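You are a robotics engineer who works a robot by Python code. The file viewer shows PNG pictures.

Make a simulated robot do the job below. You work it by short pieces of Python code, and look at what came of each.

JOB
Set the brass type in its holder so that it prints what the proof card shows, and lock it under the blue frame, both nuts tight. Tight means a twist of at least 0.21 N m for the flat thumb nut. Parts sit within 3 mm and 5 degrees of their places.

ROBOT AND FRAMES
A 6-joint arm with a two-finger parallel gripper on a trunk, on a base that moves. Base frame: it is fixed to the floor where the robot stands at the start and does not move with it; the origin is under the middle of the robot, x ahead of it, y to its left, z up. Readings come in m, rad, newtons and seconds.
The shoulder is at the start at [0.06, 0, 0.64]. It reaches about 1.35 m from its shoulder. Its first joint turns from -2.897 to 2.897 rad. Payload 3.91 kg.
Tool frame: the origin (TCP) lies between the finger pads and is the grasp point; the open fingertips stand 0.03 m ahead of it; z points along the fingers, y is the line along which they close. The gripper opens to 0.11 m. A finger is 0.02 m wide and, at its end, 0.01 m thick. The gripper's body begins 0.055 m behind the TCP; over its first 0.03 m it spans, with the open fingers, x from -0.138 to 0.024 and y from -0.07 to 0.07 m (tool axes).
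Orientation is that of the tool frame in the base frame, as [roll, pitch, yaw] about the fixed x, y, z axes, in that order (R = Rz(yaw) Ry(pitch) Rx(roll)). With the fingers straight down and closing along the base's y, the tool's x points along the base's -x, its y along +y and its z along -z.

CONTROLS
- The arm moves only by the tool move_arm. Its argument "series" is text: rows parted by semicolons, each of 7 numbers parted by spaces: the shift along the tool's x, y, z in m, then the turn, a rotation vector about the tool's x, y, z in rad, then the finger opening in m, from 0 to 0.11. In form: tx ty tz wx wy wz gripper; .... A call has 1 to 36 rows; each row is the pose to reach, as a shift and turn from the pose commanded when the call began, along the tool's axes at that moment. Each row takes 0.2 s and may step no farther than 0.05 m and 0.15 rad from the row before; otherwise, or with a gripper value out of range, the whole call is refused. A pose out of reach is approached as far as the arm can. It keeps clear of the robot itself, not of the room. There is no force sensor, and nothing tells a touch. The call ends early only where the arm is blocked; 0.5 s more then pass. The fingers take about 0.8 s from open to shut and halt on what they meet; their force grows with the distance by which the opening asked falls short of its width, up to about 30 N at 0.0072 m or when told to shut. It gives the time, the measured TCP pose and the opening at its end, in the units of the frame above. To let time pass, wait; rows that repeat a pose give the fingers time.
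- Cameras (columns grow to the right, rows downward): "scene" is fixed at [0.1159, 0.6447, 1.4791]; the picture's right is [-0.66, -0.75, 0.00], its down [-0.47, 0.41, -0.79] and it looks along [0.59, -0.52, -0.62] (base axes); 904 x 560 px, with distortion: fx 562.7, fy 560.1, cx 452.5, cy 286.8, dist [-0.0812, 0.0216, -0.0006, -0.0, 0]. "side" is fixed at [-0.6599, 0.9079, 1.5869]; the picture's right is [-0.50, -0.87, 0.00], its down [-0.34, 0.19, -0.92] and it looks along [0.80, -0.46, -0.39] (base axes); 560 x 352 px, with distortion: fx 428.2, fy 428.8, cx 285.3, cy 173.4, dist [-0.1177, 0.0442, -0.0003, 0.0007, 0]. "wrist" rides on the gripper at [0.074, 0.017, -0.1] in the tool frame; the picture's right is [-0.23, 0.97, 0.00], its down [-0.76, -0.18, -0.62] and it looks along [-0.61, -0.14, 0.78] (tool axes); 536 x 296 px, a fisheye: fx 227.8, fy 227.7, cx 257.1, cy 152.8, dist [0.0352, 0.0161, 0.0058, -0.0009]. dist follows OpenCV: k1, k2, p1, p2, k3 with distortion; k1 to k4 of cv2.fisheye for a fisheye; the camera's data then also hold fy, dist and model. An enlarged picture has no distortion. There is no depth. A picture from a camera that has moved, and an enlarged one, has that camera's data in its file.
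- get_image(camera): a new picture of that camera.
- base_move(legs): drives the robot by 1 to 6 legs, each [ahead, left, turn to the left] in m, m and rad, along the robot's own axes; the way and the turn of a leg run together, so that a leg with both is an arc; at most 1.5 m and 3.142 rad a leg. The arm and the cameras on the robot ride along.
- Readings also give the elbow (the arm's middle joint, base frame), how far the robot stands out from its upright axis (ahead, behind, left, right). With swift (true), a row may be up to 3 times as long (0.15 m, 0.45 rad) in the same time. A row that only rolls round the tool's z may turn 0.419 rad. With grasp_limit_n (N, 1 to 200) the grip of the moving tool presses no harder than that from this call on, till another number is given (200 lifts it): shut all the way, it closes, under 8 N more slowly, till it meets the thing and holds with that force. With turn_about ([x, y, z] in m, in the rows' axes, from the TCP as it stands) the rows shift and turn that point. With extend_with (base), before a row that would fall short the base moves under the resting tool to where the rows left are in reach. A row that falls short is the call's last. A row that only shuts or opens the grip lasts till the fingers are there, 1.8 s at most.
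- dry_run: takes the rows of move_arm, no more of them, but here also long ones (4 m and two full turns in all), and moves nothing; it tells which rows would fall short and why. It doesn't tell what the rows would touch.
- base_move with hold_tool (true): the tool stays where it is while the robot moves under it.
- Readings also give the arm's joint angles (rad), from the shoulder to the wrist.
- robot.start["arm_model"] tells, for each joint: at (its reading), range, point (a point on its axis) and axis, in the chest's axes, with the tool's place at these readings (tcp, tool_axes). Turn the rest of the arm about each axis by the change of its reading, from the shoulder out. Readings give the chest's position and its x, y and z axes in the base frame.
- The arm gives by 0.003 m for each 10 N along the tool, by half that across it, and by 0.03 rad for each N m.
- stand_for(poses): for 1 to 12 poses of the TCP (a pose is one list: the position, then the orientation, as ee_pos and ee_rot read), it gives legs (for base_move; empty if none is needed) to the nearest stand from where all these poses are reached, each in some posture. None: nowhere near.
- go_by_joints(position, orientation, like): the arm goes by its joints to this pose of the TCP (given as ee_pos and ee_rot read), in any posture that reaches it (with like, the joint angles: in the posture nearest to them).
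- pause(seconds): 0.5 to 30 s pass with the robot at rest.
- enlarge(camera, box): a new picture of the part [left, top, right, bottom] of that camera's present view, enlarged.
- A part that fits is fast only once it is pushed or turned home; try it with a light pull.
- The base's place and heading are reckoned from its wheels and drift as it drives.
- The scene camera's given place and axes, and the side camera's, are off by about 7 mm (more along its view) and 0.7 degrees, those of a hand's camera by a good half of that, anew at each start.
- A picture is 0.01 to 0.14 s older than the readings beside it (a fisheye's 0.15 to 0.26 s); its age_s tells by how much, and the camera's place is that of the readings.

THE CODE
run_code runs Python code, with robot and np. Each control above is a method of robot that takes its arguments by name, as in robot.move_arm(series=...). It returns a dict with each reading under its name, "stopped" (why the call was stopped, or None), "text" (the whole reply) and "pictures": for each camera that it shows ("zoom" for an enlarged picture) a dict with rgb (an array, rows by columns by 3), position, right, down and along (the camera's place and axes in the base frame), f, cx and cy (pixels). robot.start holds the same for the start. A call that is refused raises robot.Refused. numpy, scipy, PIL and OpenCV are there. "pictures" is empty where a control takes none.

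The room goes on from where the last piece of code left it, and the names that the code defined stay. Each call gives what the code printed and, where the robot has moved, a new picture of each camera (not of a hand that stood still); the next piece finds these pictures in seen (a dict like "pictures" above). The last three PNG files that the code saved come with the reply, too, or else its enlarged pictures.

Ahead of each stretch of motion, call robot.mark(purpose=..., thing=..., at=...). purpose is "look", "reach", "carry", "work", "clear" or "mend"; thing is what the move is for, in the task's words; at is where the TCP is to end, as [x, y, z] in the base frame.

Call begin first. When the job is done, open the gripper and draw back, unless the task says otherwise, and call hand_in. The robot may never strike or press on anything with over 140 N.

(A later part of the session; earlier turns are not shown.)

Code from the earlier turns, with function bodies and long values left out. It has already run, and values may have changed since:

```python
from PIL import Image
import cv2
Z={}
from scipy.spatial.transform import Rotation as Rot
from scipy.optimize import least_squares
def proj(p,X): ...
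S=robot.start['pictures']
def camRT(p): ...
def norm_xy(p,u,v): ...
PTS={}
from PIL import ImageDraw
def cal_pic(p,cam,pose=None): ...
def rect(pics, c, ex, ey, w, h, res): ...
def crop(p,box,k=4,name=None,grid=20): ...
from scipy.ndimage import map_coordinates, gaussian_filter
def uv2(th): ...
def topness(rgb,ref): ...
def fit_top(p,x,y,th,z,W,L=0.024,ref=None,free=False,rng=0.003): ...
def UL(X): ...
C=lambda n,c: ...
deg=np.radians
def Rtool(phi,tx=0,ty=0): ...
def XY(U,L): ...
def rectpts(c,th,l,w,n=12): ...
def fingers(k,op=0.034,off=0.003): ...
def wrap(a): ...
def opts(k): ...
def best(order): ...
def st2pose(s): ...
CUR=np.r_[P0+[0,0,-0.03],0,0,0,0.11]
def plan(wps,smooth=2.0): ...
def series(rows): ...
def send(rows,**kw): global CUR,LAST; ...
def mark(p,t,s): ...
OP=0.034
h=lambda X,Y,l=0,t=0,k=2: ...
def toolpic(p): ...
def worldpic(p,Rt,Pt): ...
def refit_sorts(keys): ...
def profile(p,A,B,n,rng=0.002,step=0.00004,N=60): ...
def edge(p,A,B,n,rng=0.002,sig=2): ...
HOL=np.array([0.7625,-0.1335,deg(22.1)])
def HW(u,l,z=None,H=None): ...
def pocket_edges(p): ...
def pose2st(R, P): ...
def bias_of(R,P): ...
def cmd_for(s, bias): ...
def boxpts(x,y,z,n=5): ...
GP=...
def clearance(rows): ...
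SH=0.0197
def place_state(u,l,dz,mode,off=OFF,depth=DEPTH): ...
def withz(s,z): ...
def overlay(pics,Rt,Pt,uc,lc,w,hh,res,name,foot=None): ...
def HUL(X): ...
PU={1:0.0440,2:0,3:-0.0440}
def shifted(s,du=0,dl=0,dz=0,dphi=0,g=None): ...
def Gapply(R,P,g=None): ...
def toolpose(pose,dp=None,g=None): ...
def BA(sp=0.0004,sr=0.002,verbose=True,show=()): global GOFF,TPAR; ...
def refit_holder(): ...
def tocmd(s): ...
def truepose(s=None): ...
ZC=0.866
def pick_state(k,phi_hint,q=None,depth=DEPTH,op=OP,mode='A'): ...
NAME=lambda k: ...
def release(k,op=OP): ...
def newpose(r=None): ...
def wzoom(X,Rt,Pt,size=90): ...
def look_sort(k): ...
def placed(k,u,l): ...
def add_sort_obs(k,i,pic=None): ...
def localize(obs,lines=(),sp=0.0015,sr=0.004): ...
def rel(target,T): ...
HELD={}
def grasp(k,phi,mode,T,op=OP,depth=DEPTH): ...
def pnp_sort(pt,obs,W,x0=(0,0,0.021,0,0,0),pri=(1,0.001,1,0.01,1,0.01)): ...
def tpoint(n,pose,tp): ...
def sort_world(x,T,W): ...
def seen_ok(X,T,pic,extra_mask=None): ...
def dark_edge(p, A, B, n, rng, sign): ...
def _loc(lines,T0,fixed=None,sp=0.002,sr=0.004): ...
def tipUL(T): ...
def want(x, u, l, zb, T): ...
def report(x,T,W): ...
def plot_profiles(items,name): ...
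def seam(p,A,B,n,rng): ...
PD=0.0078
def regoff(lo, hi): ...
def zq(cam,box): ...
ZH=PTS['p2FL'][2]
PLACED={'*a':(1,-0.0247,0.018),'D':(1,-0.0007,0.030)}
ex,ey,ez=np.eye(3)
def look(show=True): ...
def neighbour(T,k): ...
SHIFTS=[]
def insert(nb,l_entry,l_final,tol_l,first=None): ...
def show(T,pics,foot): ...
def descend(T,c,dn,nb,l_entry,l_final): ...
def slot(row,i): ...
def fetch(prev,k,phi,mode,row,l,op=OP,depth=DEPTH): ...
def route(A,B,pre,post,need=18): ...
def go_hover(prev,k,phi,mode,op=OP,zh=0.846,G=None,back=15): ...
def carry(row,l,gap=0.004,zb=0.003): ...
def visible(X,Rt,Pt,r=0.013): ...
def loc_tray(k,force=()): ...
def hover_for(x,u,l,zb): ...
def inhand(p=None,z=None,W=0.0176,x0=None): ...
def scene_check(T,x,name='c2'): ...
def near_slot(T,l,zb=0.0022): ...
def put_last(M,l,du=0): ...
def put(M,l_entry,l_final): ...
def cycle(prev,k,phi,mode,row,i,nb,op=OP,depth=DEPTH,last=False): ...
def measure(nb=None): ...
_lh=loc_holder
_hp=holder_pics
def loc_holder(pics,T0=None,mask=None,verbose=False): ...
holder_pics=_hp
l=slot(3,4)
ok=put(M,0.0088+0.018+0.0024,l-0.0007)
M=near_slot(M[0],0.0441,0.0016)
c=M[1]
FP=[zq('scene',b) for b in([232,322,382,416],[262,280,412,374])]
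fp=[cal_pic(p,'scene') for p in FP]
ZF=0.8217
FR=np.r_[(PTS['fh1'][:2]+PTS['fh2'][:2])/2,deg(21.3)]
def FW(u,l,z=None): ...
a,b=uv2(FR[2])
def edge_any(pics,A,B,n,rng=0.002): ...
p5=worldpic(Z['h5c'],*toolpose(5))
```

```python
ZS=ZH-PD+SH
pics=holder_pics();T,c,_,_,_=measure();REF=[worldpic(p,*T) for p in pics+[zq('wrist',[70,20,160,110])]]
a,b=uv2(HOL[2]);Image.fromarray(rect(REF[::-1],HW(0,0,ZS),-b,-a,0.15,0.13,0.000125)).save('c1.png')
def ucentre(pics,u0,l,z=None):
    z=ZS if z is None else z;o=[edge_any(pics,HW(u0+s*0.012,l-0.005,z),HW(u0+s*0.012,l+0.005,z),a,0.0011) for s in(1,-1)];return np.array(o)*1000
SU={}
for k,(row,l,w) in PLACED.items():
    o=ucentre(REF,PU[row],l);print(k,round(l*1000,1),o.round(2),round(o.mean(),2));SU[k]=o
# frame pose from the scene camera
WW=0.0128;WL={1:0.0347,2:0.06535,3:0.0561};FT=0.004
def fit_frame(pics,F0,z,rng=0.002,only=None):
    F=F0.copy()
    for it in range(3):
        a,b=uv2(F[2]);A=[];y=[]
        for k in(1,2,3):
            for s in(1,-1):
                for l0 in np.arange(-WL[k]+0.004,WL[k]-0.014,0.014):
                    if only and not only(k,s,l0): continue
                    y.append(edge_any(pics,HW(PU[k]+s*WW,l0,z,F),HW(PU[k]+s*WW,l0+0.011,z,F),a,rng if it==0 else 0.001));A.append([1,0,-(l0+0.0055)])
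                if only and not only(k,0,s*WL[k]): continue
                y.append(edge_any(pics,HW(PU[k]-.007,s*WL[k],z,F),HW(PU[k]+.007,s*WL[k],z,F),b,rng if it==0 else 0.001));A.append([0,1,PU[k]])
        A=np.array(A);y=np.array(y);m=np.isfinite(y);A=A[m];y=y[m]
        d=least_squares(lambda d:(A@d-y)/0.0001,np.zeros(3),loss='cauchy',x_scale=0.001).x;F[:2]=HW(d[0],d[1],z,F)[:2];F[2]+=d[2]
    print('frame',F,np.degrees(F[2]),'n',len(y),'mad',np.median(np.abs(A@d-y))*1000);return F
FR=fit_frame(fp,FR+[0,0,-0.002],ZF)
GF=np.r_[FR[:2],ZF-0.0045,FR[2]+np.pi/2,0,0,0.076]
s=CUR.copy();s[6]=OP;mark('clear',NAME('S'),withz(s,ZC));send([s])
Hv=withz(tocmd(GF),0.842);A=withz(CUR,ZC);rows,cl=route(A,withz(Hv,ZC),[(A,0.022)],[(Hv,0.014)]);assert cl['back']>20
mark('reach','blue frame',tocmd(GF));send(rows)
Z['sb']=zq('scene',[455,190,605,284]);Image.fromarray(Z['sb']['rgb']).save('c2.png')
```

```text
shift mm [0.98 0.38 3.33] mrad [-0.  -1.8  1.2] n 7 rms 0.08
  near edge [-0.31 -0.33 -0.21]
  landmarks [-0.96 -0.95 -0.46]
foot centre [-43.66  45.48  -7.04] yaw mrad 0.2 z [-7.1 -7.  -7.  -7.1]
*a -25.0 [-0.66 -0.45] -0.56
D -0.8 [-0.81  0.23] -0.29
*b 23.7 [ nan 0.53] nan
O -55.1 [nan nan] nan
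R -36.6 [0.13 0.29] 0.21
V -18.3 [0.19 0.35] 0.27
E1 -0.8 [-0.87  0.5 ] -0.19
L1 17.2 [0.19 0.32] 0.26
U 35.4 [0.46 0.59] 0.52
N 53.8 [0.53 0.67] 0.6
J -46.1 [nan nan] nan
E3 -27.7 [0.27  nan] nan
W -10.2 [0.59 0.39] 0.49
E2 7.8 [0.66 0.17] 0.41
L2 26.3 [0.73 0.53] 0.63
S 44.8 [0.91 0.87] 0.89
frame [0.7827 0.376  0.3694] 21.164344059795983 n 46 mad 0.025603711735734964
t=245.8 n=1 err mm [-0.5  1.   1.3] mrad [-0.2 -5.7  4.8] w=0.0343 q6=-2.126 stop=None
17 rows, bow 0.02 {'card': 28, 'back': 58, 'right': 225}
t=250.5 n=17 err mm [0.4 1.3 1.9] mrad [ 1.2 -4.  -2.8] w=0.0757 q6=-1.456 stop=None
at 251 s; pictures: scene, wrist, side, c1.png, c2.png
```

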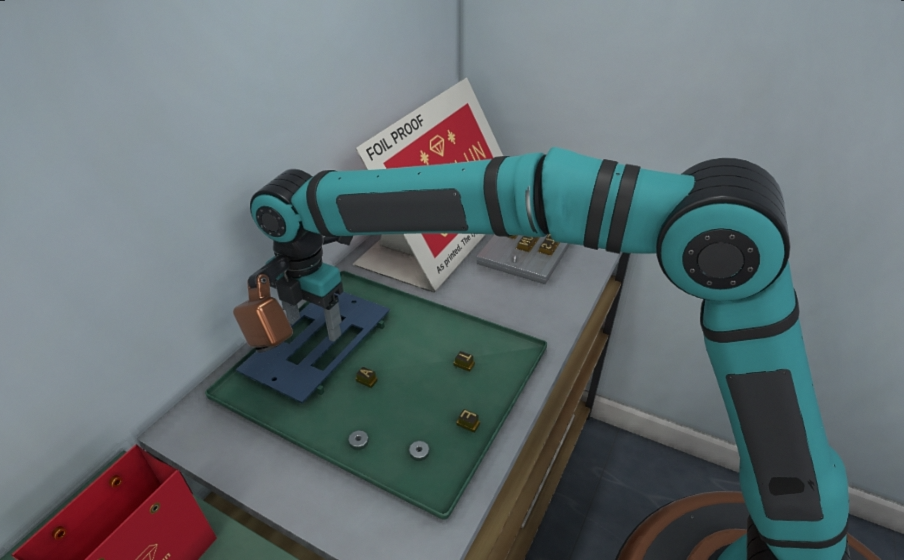

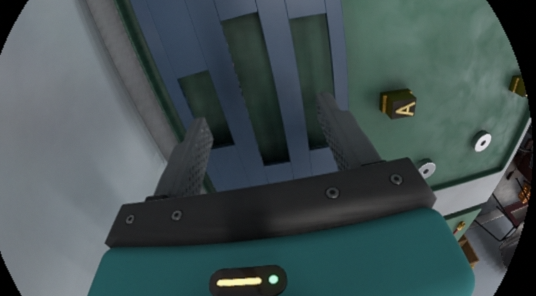

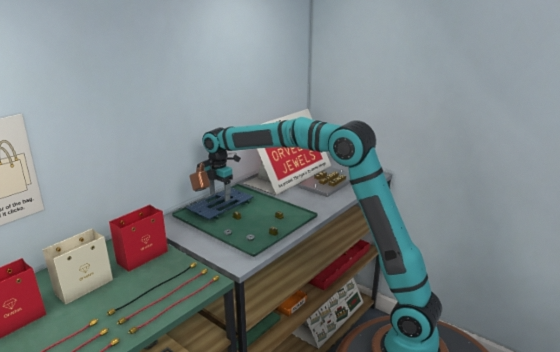

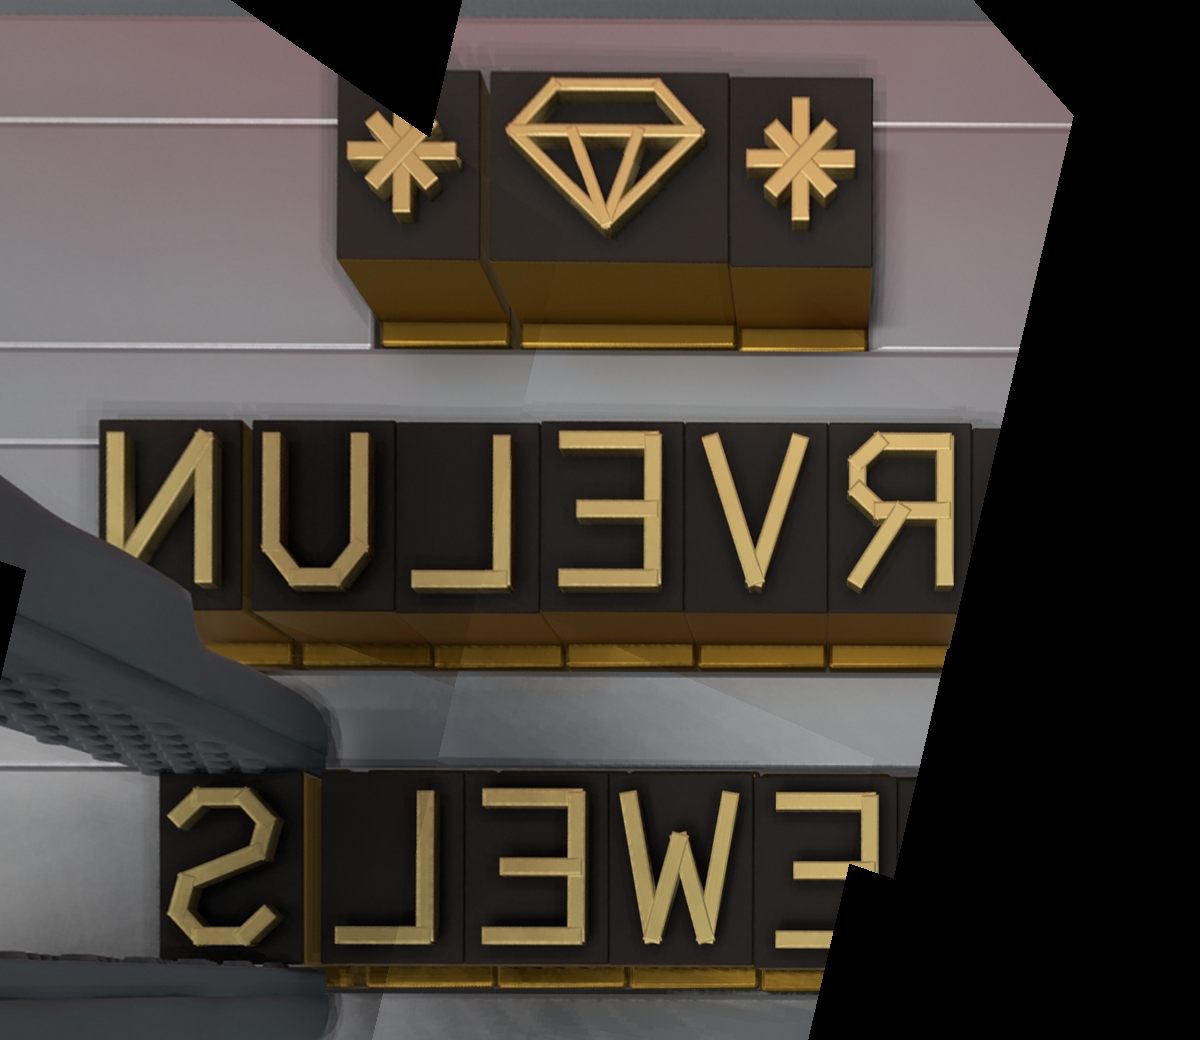

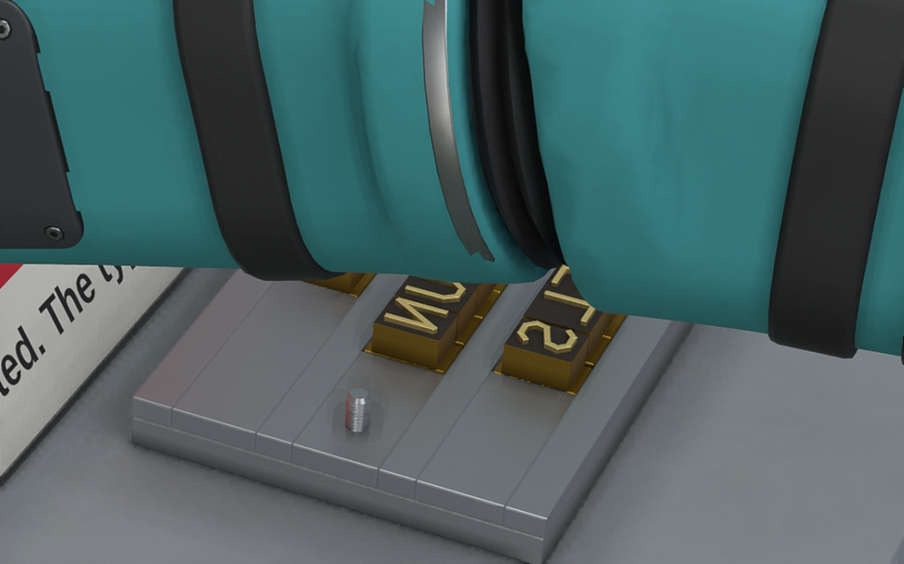

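```python
def frame_pics(): return [zq('wrist',b) for b in([205,0,295,90],[215,80,305,170],[280,0,370,90],[130,10,220,100],[285,80,375,170],[150,90,240,180])]
def first_step(p,A,B,n,rng):
    # n points from the blue top face outwards
    s,v=profile(p,A,B,n,rng+0.0006,0.00004,30);v0=v[:10].mean(0)
    if not(v0[2]>v0[0]*1.3 and v0[2]>v0[1]*1.1): return None
    d=np.linalg.norm(v-v0,axis=1);k=np.where(d>20)[0]
    if not len(k) or k[0]<12: return None
    g=np.linalg.norm(gaussian_filter(v,(2,0),order=(1,0)),axis=1);i=k[0]-4+np.argmax(g[k[0]-4:k[0]+7]);return s[i]
def tool_clear(X,w):
    # X in the tool frame: is the ray from the camera free of fingers and body?
    o=toolpic(S['wrist'])['position'];ok=np.ones(len(X),bool)
    for t in np.linspace(0.0,0.9,90):
        Y=X+(o-X)*t;ay=np.abs(Y[:,1])
        ok&=~((np.abs(Y[:,0])<0.012)&(ay>w/2-0.0015)&(ay<w/2+0.0165)&(Y[:,2]<0.031))
        ok&=~((np.abs(Y[:,0])<0.027)&(ay<0.064)&(Y[:,2]<-0.055))
    return ok
FSEG=[]
for k in(1,2,3):
    for s in(1,-1):
        for l0 in np.arange(-WL[k]+0.003,WL[k]-0.010,0.011): FSEG.append((np.array([PU[k]+s*WW,l0,0]),np.array([PU[k]+s*WW,l0+0.008,0]),np.array([-s,0,0.])))
        for u0 in(-0.010,0.002): FSEG.append((np.array([PU[k]+u0,s*WL[k],0]),np.array([PU[k]+u0+.008,s*WL[k],0]),np.array([0,-s,0.])))
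for s in(1,-1):
    for l0 in np.arange(-0.09,0.1,0.015): FSEG.append((np.array([s*0.0681,l0,0]),np.array([s*0.0681,l0+0.01,0]),np.array([s,0,0.])))
def frame_in_tool(pics,F0,w,tilt=0.01):
    # F=(R,P): frame axes (u,l,up) and top centre in the tool frame
    Rc,Pc=camRT(toolpic(S['wrist']));F=F0;tp=[toolpic(p) for p in pics]
    for rng in(0.003,0.0012,0.0008):
        L=[]
        for A,B,n in FSEG:
            At,Bt,nt=F[1]+F[0]@A,F[1]+F[0]@B,F[0]@n;X=np.array([At,Bt,At+nt*rng,Bt+nt*rng,At-nt*rng,Bt-nt*rng])
            if not tool_clear(X,w).all(): continue
            for p in tp:
                q=proj(p,X)
                if (q>6).all() and (q<530).all():
                    d=first_step(p,At,Bt,nt,rng)
                    if d is not None: L.append((Rc@np.r_[norm_xy(p,*proj(p,(At+Bt)/2+nt*d)[0]),1],(A+B)/2,n))
                    break
        def pose(x): return Rot.from_rotvec(x[:3]).as_matrix()@F0[0],F0[1]+x[3:]
        def f(x):
            R,P=pose(x);o=R.T@(Pc-P);r=[x[0]/tilt,x[1]/tilt,x[2]/0.02,*(x[3:]/0.01)]
            for d,M,n in L: d=R.T@d;Y=o-d*o[2]/d[2];r.append((Y-M)@n/0.00012)
            return r
        sol=least_squares(f,np.zeros(6),x_scale=0.001,loss='cauchy',f_scale=2);F=pose(sol.x)
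    print('  frame in tool P',(F[1]*1000).round(2),'rot mrad',(Rot.from_matrix(F[0]@FB.T).as_rotvec()*1000).round(1),'n',len(L),'mad mm',round(np.median(np.abs(sol.fun[6:]))*0.12,3));return F
FB=np.array([[0,-1,0],[-1,0,0],[0,0,-1.]])  # frame axes in the tool frame for this grasp
Rt,Pt=truepose();a,b=uv2(FR[2]);F0=(Rt.T@np.stack([a,b,ez],1),Rt.T@(FW(0,0)-Pt));print(F0[1]*1000)
Fh=frame_in_tool(frame_pics(),F0,0.076,0.004)
```

```text
[-0.0163  0.0363 51.1402]
  frame in tool P [ 1.37  0.74 51.38] rot mrad [-3.7 -9.5 -2.7] n 67 mad mm 0.178
at 251 s; pictures: 821_zoom.png, 822_zoom.png, 823_zoom.png
```

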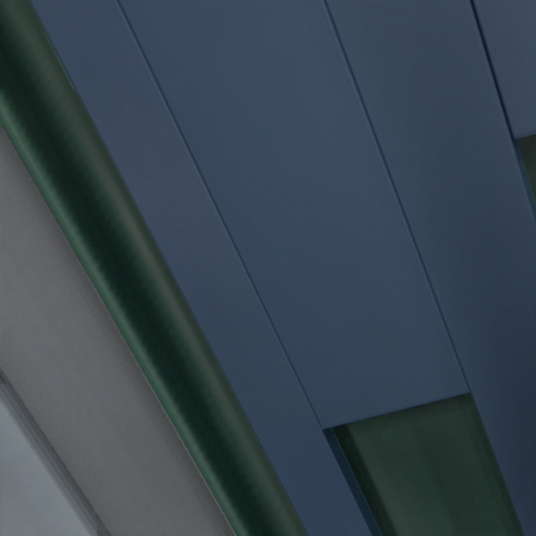

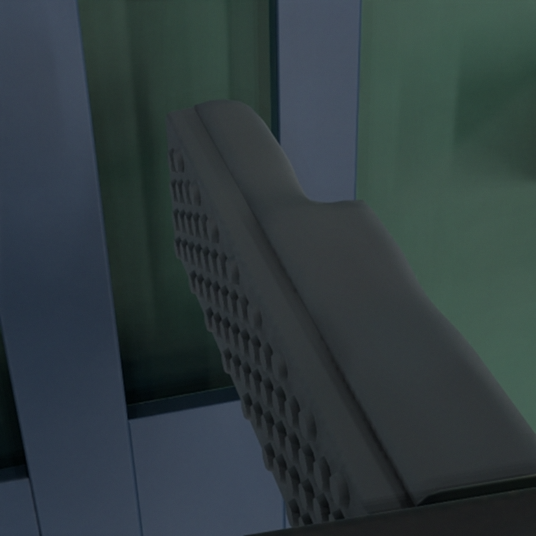

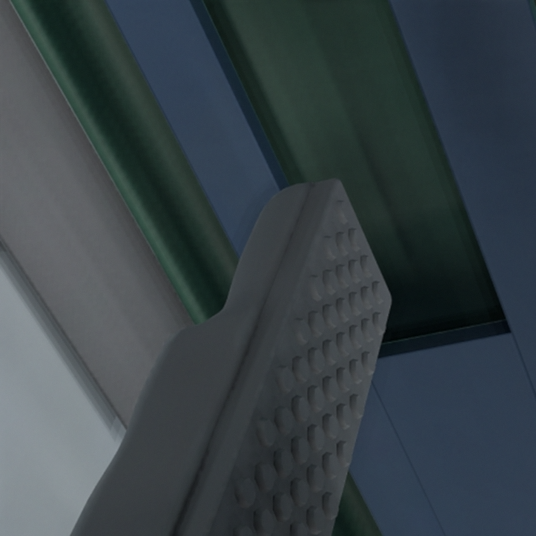

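```python
def frame_res(pics,F,w):
    tp=[toolpic(p) for p in pics];out={}
    for A,B,n in FSEG:
        At,Bt,nt=F[1]+F[0]@A,F[1]+F[0]@B,F[0]@n;X=np.array([At,Bt,At+nt*.001,Bt+nt*.001,At-nt*.001,Bt-nt*.001])
        if not tool_clear(X,w).all(): continue
        for p in tp:
            q=proj(p,X)
            if (q>6).all() and (q<530).all():
                d=first_step(p,At,Bt,nt,0.001)
                if d is not None: out.setdefault(('u' if n[0] else 'l',round((A[0] if n[0] else A[1])*1000,1)),[]).append(round(float(d*1000*n.sum()),2))
                break
    for k in sorted(out): print(k,out[k])
FPI=frame_pics();frame_res(FPI,Fh,0.076)
```

```text
('l', np.float64(-65.4)) [-0.08, 0.08]
('l', np.float64(-56.1)) [-0.04, -0.08]
('l', np.float64(-34.7)) [0.0, -0.04]
('l', np.float64(34.7)) [0.16]
('l', np.float64(56.1)) [0.16]
('l', np.float64(65.4)) [-0.04, -0.08]
('u', np.float64(-68.1)) [-0.0, 0.04, 0.08, 0.12, 0.2]
('u', np.float64(-56.8)) [-0.64, -0.6, -0.56, -0.52, -0.52]
('u', np.float64(-31.2)) [0.2, 0.12, 0.12, 0.16, 0.08, 0.04, 0.12, 0.12, 0.08, 0.08]
('u', np.float64(-12.8)) [-0.44, -0.2, -0.2, -0.36, -0.36, -0.36, -0.32, -0.28, -0.2, -0.12, -0.08]
('u', np.float64(12.8)) [0.28, 0.24, 0.24, 0.24, 0.28, 0.28, 0.16, -0.36, 0.08, 0.12, 0.16]
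('u', np.float64(31.2)) [-0.2, -0.2, -0.24, -0.24, 0.0, 0.0]
('u', np.float64(56.8)) [0.32, 0.24, 0.2]
('u', np.float64(68.1)) [0.04, 0.0, -0.08, -0.12, -0.2, -0.24]
at 251 s; pictures: 827_zoom.png, 828_zoom.png, 829_zoom.png
```

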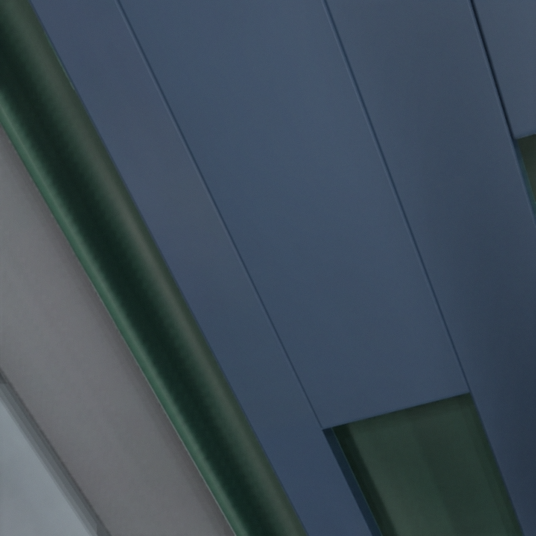

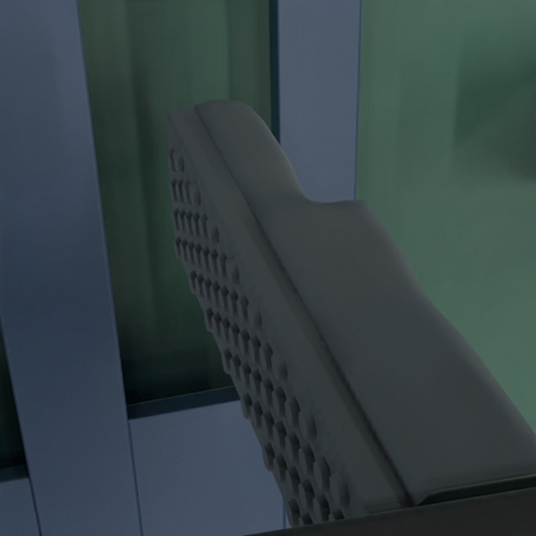

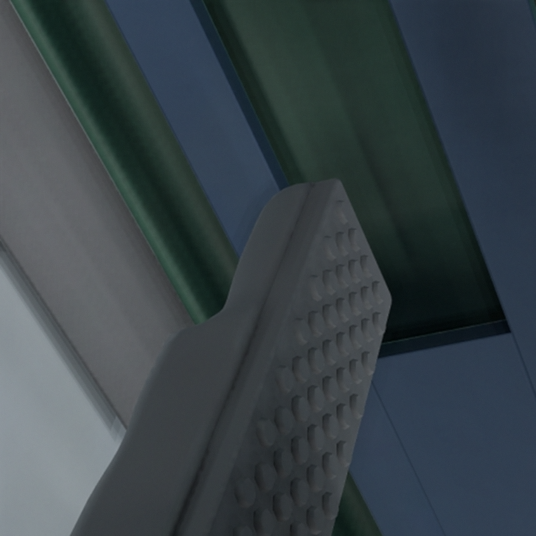

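```python
WW=0.01305;FSEG=[]
for k in(1,2,3):
    for s in(1,-1):
        for l0 in np.arange(-WL[k]+0.003,WL[k]-0.010,0.011): FSEG.append((np.array([PU[k]+s*WW,l0,0]),np.array([PU[k]+s*WW,l0+0.008,0]),np.array([-s,0,0.])))
        for u0 in(-0.010,0.002): FSEG.append((np.array([PU[k]+u0,s*(WL[k]+0.0002),0]),np.array([PU[k]+u0+.008,s*(WL[k]+0.0002),0]),np.array([0,-s,0.])))
for s in(1,-1):
    for l0 in np.arange(-0.09,0.1,0.015): FSEG.append((np.array([s*0.0679,l0,0]),np.array([s*0.0679,l0+0.01,0]),np.array([s,0,0.])))
Fh=frame_in_tool(FPI,F0,0.076,0.004)
Rc_=Rtool(*CUR[3:6]);G=CUR.copy();G[:3]+=Rc_@(Fh[1]-[0,0,0.03]+[0,0,0.0045]);G[3]-=Rot.from_matrix(Fh[0]@FB.T).as_rotvec()[2]
print((G-CUR)*1000)
rows=plan([(withz(G,G[2]+0.010),0.010),(G,0.007)],1.5);Gc=G.copy();Gc[6]=0
mark('reach','blue frame',G);r=send(list(rows)+[G,Gc],grasp_limit_n=22)
FPI=frame_pics();Fg=frame_in_tool(FPI,(FB,np.array([0,0,0.026])),r['width'],0.006)
Z['sb']=zq('scene',[250,280,400,374]);crop(Z['sb'],[300,150,650,450],3,'c1',50);Image.fromarray(np.hstack([FPI[5]['rgb'],FPI[4]['rgb']])).save('c2.png')
```

```text
frame in tool P [ 1.31  0.82 51.22] rot mrad [-4.8 -2.5 -2.5] n 67 mad mm 0.046
[ -0.2485  -1.5152 -25.7221   2.5097   0.       0.       0.    ]
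t=253.3 n=7 err mm [-1.3  0.3  1. ] mrad [-2.1 -1.   3.7] w=0.0622 q6=-1.466 stop=None
  frame in tool P [-0.66  0.09 26.4 ] rot mrad [ 2.9 -2.   4.7] n 51 mad mm 0.101
at 253 s; pictures: scene, wrist, side, c1.png, c2.png
```

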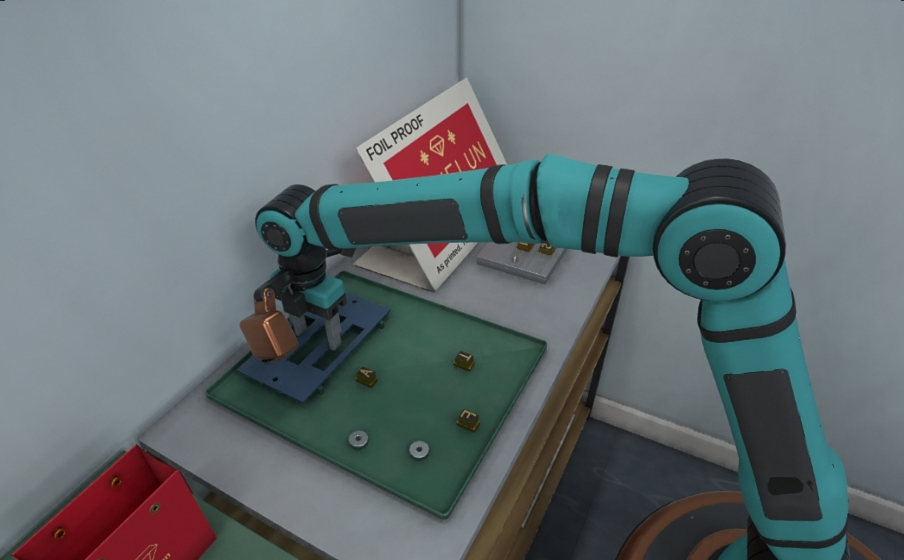

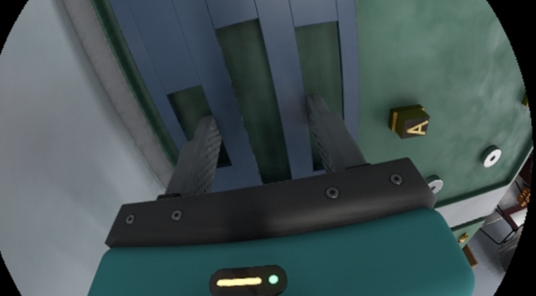

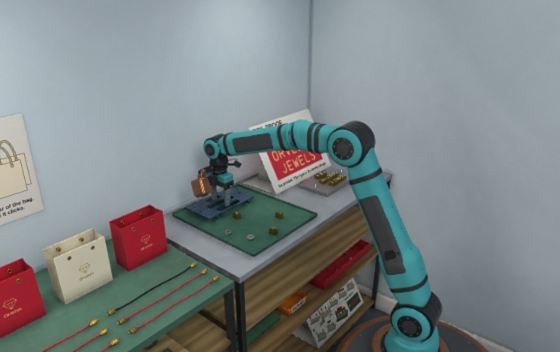

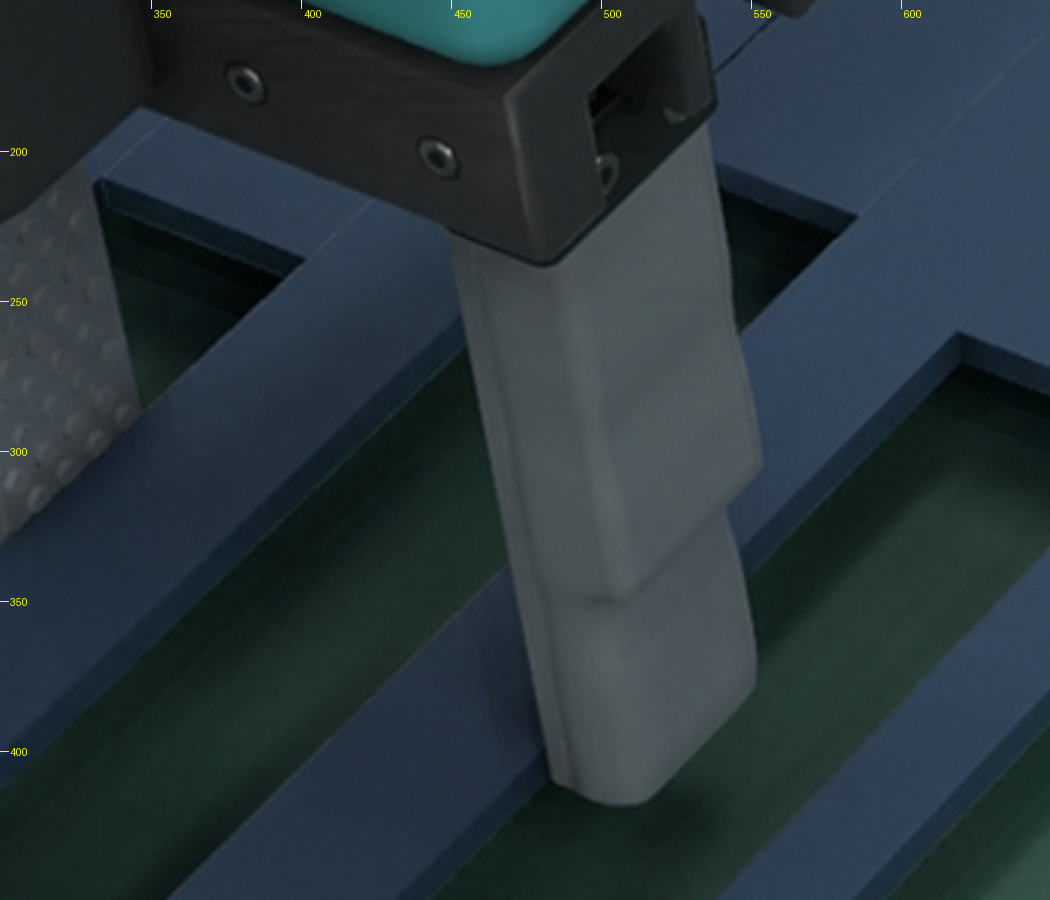

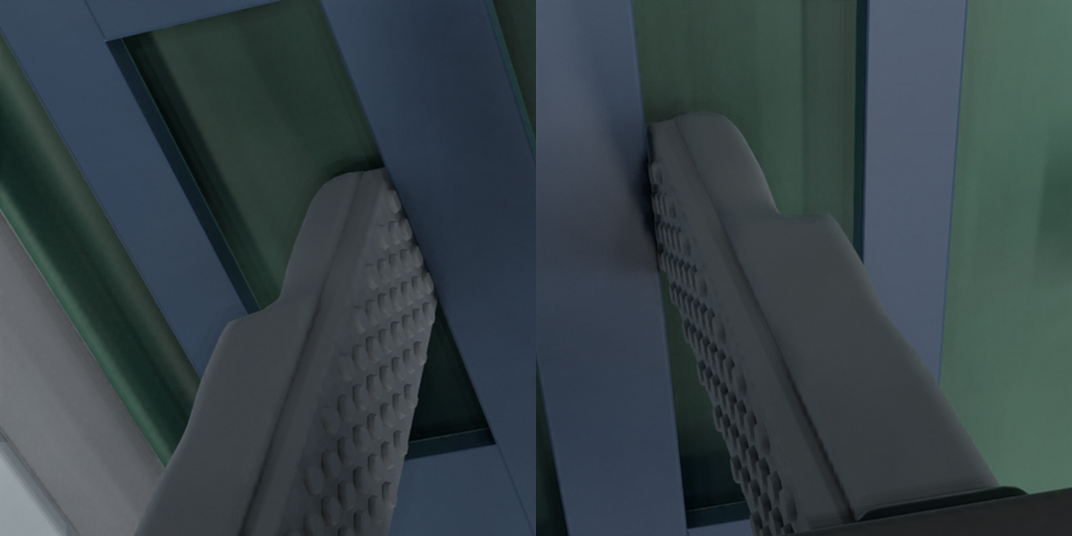

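```python
GP0=GP.copy();GP=np.vstack([GP0,boxpts((-0.122,0.122),(-0.069,0.069),(0.026,0.031),7)])
def frame_cmd(F,u,l,zb,yaw=0):
    # tool state that puts the frame level, its underside zb over the holder's top
    a,b=uv2(HOL[2]+yaw);R=np.stack([a,b,ez],1)@F[0].T;P=HW(u,l,ZH+zb+FT)-R@F[1];s=pose2st(R,P);s[3]=HOL[2]+wrap(s[3]-HOL[2]);return s
mark('carry','blue frame',np.r_[frame_cmd(Fg,0,0,0.015),0])
send(plan([(withz(CUR,CUR[2]+0.008),0.005),(withz(CUR,0.858),0.016)],1.5))
Fg=frame_in_tool(frame_pics(),Fg,0.0622,0.02)
assert abs(Fg[1][2]-0.0264)<0.001 and np.abs(Rot.from_matrix(Fg[0]@FB.T).as_rotvec()).max()<0.02
Hv=tocmd(np.r_[frame_cmd(Fg,0.0002,0.002,0.0185),0]);print(Hv)
A=CUR.copy();B=withz(Hv,0.858);Cc=A.copy();Cc[:2]=XY(0.60,0.07)[:2];Cc2=A.copy();Cc2[:2]=XY(0.64,-0.15)[:2];mid=[]
for q in np.linspace(0,1,13)[1:]:
    s=A+(B-A)*q;s[:3]=((1-q)**3*A+3*q*(1-q)**2*Cc+3*q*q*(1-q)*Cc2+q**3*B)[:3];mid.append((s,0.032))
rows=plan(mid+[(Hv,0.007)],3);cl=clearance(np.vstack([rows,(rows[1:]+rows[:-1])/2]));print(len(rows),cl);assert cl['card']>25
send(rows)
FPI=frame_pics();Fg=frame_in_tool(FPI,Fg,0.0622,0.02)
def frame_view(T,F,pics,name='c1'):
    a,b=uv2(HOL[2]);c=HW(0,-0.005,ZS);res=0.00012;im=Image.fromarray(rect([worldpic(p,*T) for p in pics[::-1]],c,-b,-a,0.135,0.125,res));d=ImageDraw.Draw(im);W,H=im.size
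    px=lambda X:((-(X-c)@b)/res+(W-1)/2,(-(X-c)@a)/res+(H-1)/2)
    for k in(1,2,3):
        P=[T[1]+T[0]@(F[1]+F[0]@np.array([PU[k]+su*0.0129,sl*WL[k],-FT])) for su,sl in((1,1),(1,-1),(-1,-1),(-1,1),(1,1))]
        d.line([px(X) for X in P],fill=(255,0,0))
    im.save(name+'.png')
frame_view(truepose(),Fg,FPI)
Z['sb']=zq('scene',[455,190,605,284]);Image.fromarray(Z['sb']['rgb']).save('c2.png')
```

```text
t=254.8 n=6 err mm [1.  1.2 0.8] mrad [-4.8  0.3  3.7] w=0.0622 q6=-1.466 stop=None
  frame in tool P [-0.63  0.22 26.57] rot mrad [4.8 1.3 5. ] n 48 mad mm 0.092
[ 0.7623 -0.132   0.8379  1.9608 -0.0034 -0.0007  0.    ]
25 {'card': 32, 'back': 56, 'right': 156}
t=261.1 n=25 err mm [-0.9  2.3  2.1] mrad [ 1.4 -2.5 -5.2] w=0.0622 q6=-2.142 stop=None
  frame in tool P [-0.7  -0.01 26.11] rot mrad [-4.6 -4.   4.2] n 50 mad mm 0.058
at 261 s; pictures: scene, wrist, side, c1.png, c2.png
```

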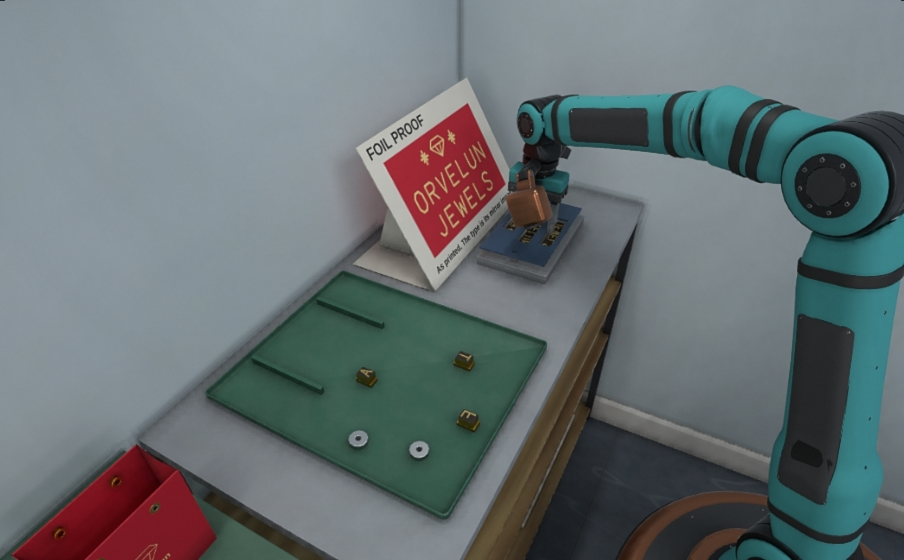

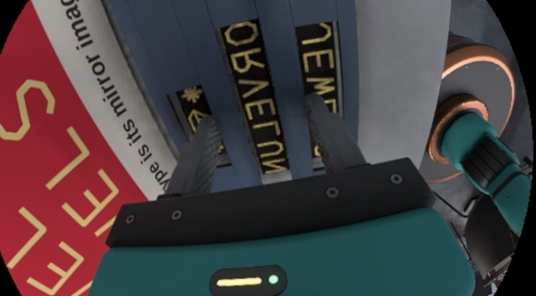

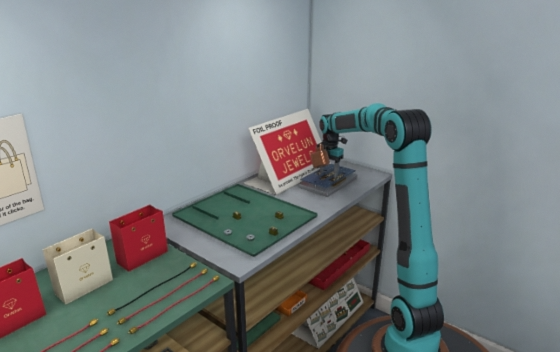

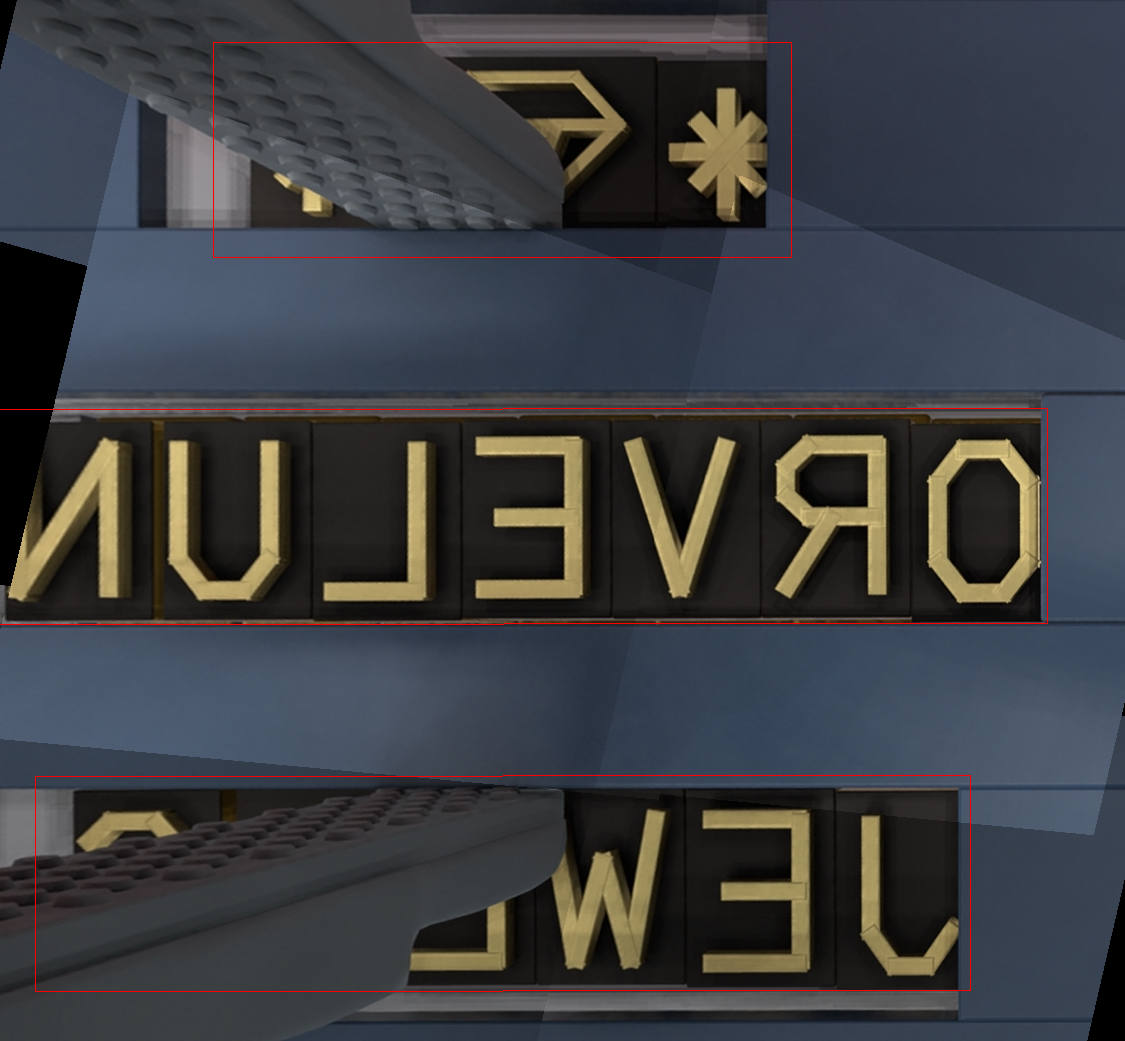

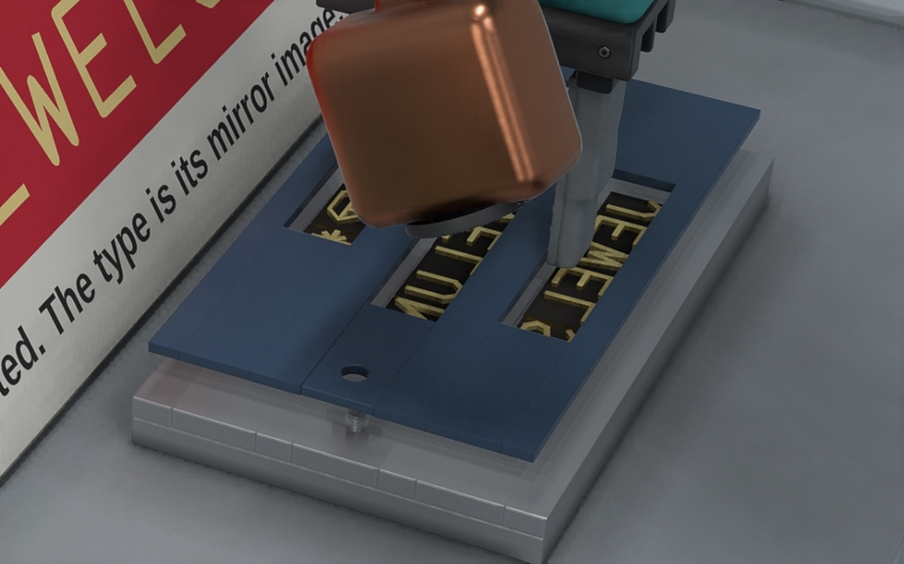

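```python
ZR=ZS+0.0014;REFOFF=np.array([0.0001,0.00035])
a,b=uv2(HOL[2])
def gold(im):
    g=im.astype(np.float32);y=(g[...,0]+g[...,1])/2-g[...,2]*0.6;v=(g[...,0]+g[...,1])/2
    top=np.percentile(v[y>0.5*np.percentile(y,97)],70);return cv2.GaussianBlur(np.clip((v-0.6*top)/(0.2*top),0,1)*(g[...,0]>g[...,2]*1.2),(0,0),1.5).astype(np.float32)
def patch(pics,X,w,hh):
    for p in pics:
        q=proj(p,np.array([X+sa*a*hh/2+sb*b*w/2 for sa in(1,-1) for sb in(1,-1)]))
        if (q>2).all() and (q<534).all(): return rect([p],X,-b,-a,w,hh,0.0001),p
    return rect(pics[::-1],X,-b,-a,w,hh,0.0001),pics[0]
TPL={}
for k in('R','V','E1','L1','U'):
    row,l,w=PLACED[k];X=HW(PU[row],l,ZR);TPL[k]=(gold(patch(REF,X,0.0165,0.0225)[0]),X+a*REFOFF[0]+b*REFOFF[1])
X=HW(PU[1]+0.002,-0.0235,ZR);TPL['*a']=(gold(patch(REF,X,0.011,0.014)[0]),X+a*REFOFF[0]+b*REFOFF[1])
X=HW(PU[3]+0.001,-0.0135,ZR);TPL['W']=(gold(patch(REF,X,0.009,0.021)[0]),X+a*REFOFF[0]+b*REFOFF[1])
def loc_type(pics):
    T=truepose();T0=T;Rc,Pc=camRT(toolpic(S['wrist']))
    for it in range(2):
        obs=[];wp=[worldpic(p,*T) for p in pics];inf=[]
        for k,(tp,X) in TPL.items():
            m=0.005 if it==0 else 0.002
            im,p=patch(wp,X,tp.shape[1]*1e-4+m,tp.shape[0]*1e-4+m);g=gold(im);r=cv2.matchTemplate(g,tp,cv2.TM_CCOEFF_NORMED);_,mx,_,(x,y)=cv2.minMaxLoc(r)
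            if mx<0.7 or not(0<x<r.shape[1]-1 and 0<y<r.shape[0]-1): continue
            sub=lambda u,v,w:0.5*(u-w)/(u-2*v+w)
            dx=x+sub(*r[y,x-1:x+2])-(g.shape[1]-tp.shape[1])/2;dy=y+sub(*r[y-1:y+2,x])-(g.shape[0]-tp.shape[0])/2
            Y=X-b*dx*1e-4-a*dy*1e-4;c=(Y-p['position'])@camRT(p)[0];obs.append((c[:2]/c[2],X));inf.append((k,round(float(-dy*.1),2),round(float(-dx*.1),2),round(mx,2)))
        def pose(x): return Rot.from_rotvec(x[:3]).as_matrix()@T0[0],T0[1]+x[3:]
        def f(x):
            R,P=pose(x);r=[x[:3]/0.003,x[3:]/0.002]
            for xy,X in obs: c=(X-(P+R@Pc))@(R@Rc);r.append((c[:2]/c[2]-xy)*c[2]/0.0001)
            return np.concatenate(r)
        x=least_squares(f,np.zeros(6),x_scale=0.001,loss='soft_l1').x;T=pose(x)
    print('  ',inf,(x*1000).round(2));return T
def frame_report(T,F):
    R=T[0]@F[0];P=T[1]+T[0]@F[1];c=HUL(P-R[:,2]*FT)[0]*1000;yaw=wrap(np.arctan2(R[1,0],R[0,0])-HOL[2])*1000
    z=[HUL(P+R@[su*0.068,sl*0.121,-FT])[0,2]*1000 for su,sl in((1,1),(1,-1),(-1,-1),(-1,1))]
    print('frame underside centre',c.round(2),'yaw mrad',round(yaw,1),'corner z',np.round(z,1));return R,P,c,yaw
def frame_scene(R,P,name='c2'):
    Z['sb']=zq('scene',[455,190,605,284]);ps=cal_pic(Z['sb'],'scene');im=crop(Z['sb'],[120,60,800,500],2,None,0);d=ImageDraw.Draw(im)
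    pts=[P+R@[su*0.068,sl*0.121,0] for su,sl in((1,1),(1,-1),(-1,-1),(-1,1))]+[P+R@[0.0047*np.cos(t),0.1059+0.0047*np.sin(t),0] for t in np.arange(0,6.28,0.785)]
    for q in (proj(ps,np.array(pts))-[120,60]+.5)*2: d.ellipse([q[0]-1,q[1]-1,q[0]+1,q[1]+1],fill=(255,255,0))
    im.save(name+'.png')
    o=[edge(ps,P+R@A,P+R@B,R@n,0.0015)[0]*1000 for A,B,n in[([0.03,0.121,0],[0.06,0.121,0],[0,1,0]),([-0.06,0.121,0],[-0.03,0.121,0],[0,1,0]),([-0.068,0.08,0],[-0.068,0.115,0],[1,0,0]),([-0.068,-0.115,0],[-0.068,-0.08,0],[1,0,0]),([-0.06,-0.121,0],[-0.02,-0.121,0],[0,1,0]),([0.068,0.07,0],[0.068,0.115,0],[1,0,0])]]
    print('scene offsets: left end far/near, near edge left/right, right end, far edge left',np.round(o,2))
T=loc_type(FPI);R,P,c,yaw=frame_report(T,Fg);frame_scene(R,P)
```

```text
[('R', 0.06, 0.02, 1.0), ('V', 0.03, 0.03, 1.0), ('E1', -0.04, 0.02, 1.0), ('L1', -0.06, -0.03, 1.0), ('U', -0.13, -0.07, 1.0), ('*a', 0.03, -0.09, 0.99), ('W', 0.0, 0.01, 1.0)] [ 2.2  -0.07 -5.74  0.37  0.51  0.27]
frame underside centre [ 0.95  2.49 19.23] yaw mrad -4.9 corner z [19.5 17.8 18.9 20.7]
scene offsets: left end far/near, near edge left/right, right end, far edge left [ 0.67  0.91 -0.88 -1.36  1.23 -0.42]
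at 261 s; pictures: c2.png
```

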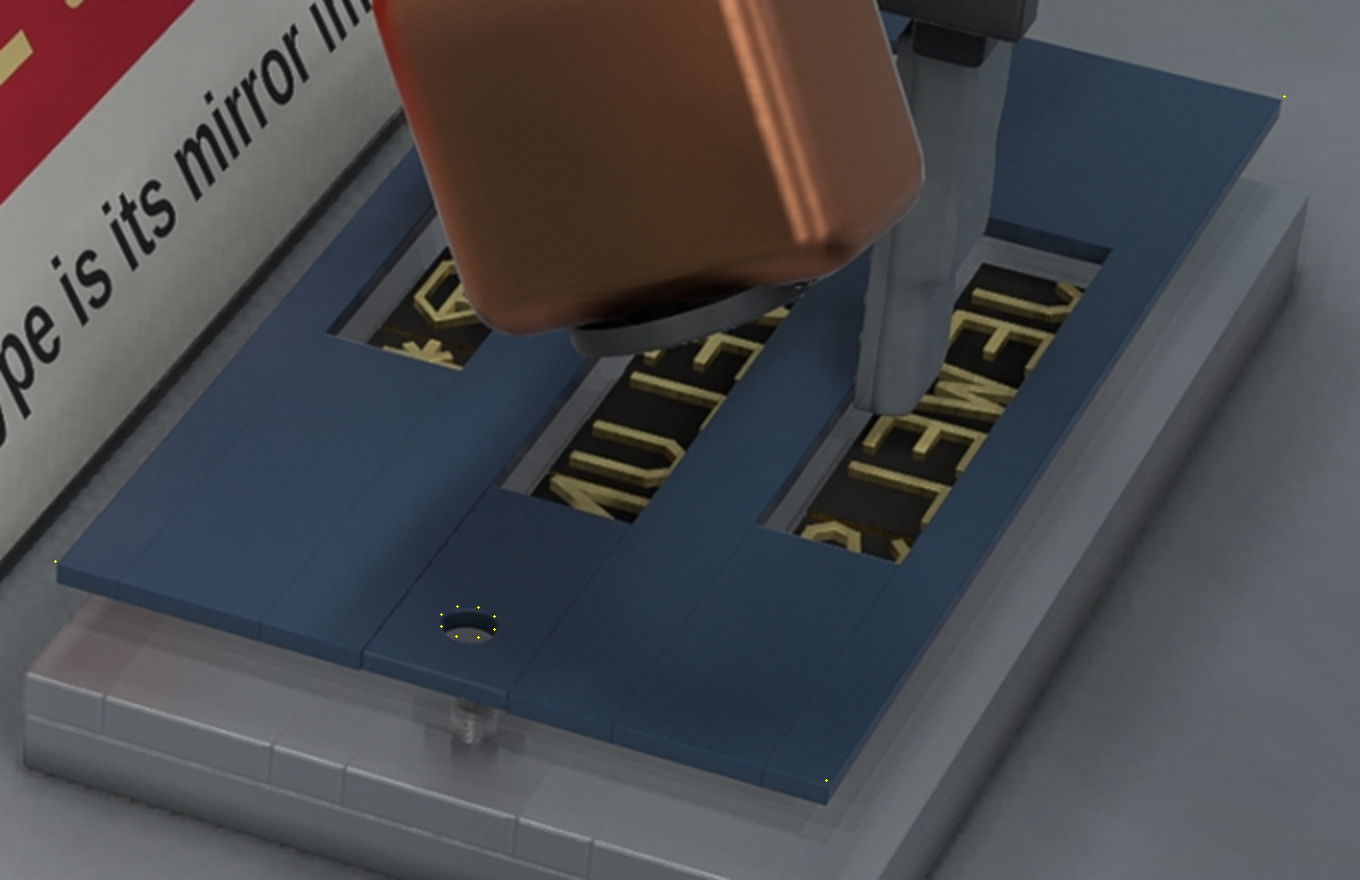

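```python
rows_=[]
for u in(0.0594,0.0286,-0.0738):
    for l in np.arange(-0.06,0.09,0.012):
        if u>0 and -0.046<l<0.05: continue
        for p in REF:
            q=proj(p,np.array([HW(u+s,l+t) for s in(-.003,.003) for t in(0,.01)]))
            if (q>4).all() and (q<532).all():
                d,cn=seam(p,HW(u,l),HW(u,l+0.01),a,0.0008)
                if cn>12: rows_.append((u,l+.005,d))
                break
rows_=np.array(rows_);print((rows_*1000).round(2).tolist())
A_=np.c_[np.ones(len(rows_)),rows_[:,1],rows_[:,0]];co=least_squares(lambda c:(A_@c-rows_[:,2])/1e-4,np.zeros(3),loss='cauchy',x_scale=1e-3).x;print(co*1000)
TPL0=dict(TPL)
for k,(tp,X) in TPL0.items():
    q=HUL(X)[0];TPL[k]=(tp,X-a*(co[0]+co[1]*q[1]+co[2]*q[0]+REFOFF[0])+b*co[1]*q[0]*0)
def fuse(R,P):
    Z['sb']=zq('scene',[455,190,605,284]);ps=cal_pic(Z['sb'],'scene')
    SEG=[([u,0.121,-FT],[u+0.02,0.121,-FT],[0,1,0]) for u in(-0.062,-0.04,0.018,0.04)]+[([-0.068,l,-FT],[-0.068,l+0.03,-FT],[1,0,0]) for l in(-0.115,-0.06,0.02,0.08)]+[([-0.062,-0.121,0],[-0.04,-0.121,0],[0,1,0]),([-0.04,-0.121,0],[-0.02,-0.121,0],[0,1,0]),([0.068,0.085,0],[0.068,0.115,0],[1,0,0])]
    def pose(x): return Rot.from_rotvec(x[:3]).as_matrix()@R,P+x[3:]
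    L=[]
    for A,B,n in SEG:
        A,B,n=np.array(A),np.array(B),np.array(n,float);s,v=profile(ps,P+R@A,P+R@B,R@n,0.003);cb=(v[:,2]-v[:,0])/(v.sum(1)+1);g=np.abs(gaussian_filter(cb,4,order=1));d=s[np.argmax(g[3:-3])+3]
        M=(A+B)/2;Y=P+R@(M+n*d);L.append((Y-ps['position'],M,n))
    def f(x):
        R2,P2=pose(x);o=R2.T@(ps['position']-P2);r=[x[0]/0.01,x[1]/0.01,x[2]/0.0015,x[3:]@a/0.00025,x[3:]@b/0.0005,x[5]/0.002]
        for d,M,n in L: d=R2.T@d;Y=o+d*(M[2]-o[2])/d[2];r.append((Y-M)@n/0.0003)
        return r
    sol=least_squares(f,np.zeros(6),x_scale=0.001,loss='soft_l1');print('  fuse',(sol.x*1000).round(2),'res',(sol.fun[6:]*.3).round(2));return pose(sol.x)
T=loc_type(FPI);R,P,c,yaw=frame_report(T,Fg);R2,P2=fuse(R,P);frame_report((np.eye(3),np.zeros(3)),(R2,P2));frame_scene(R2,P2)
```

```text
[[59.4, -55.0, -0.41], [59.4, -43.0, -0.33], [59.4, 65.0, 0.19], [59.4, 77.0, 0.27], [28.6, -43.0, -0.11], [28.6, 65.0, 0.29], [28.6, 77.0, 0.34], [28.6, 89.0, 0.44], [-73.8, -19.0, -0.03], [-73.8, -7.0, -0.01], [-73.8, 5.0, -0.06], [-73.8, 17.0, -0.03], [-73.8, 29.0, -0.03], [-73.8, 41.0, 0.02], [-73.8, 53.0, 0.07]]
[-0.0984  5.0011  0.1601]
   [('R', 0.01, 0.0, 1.0), ('V', 0.02, 0.04, 1.0), ('E1', -0.02, 0.02, 1.0), ('L1', -0.0, -0.02, 1.0), ('U', -0.02, -0.07, 1.0), ('*a', 0.01, 0.0, 0.99), ('W', -0.04, -0.08, 1.0)] [ 0.98  1.11 -3.14  0.43  0.55  0.31]
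frame underside centre [ 0.97  2.48 19.27] yaw mrad -2.3 corner z [19.4 17.8 19.2 20.8]
  fuse [ 4.91 -6.2   0.89  0.44  0.27 -0.54] res [ 0.12  0.08 -0.11 -0.15  0.86  0.82 -0.41  0.8   0.06  0.03 -0.81]
frame underside centre [ 1.51  2.57 18.73] yaw mrad -1.4 corner z [19.6 17.5 17.8 20. ]
scene offsets: left end far/near, near edge left/right, right end, far edge left [ 0.39  0.21 -0.78 -0.71 -0.3  -0.65]
at 261 s; pictures: c2.png
```

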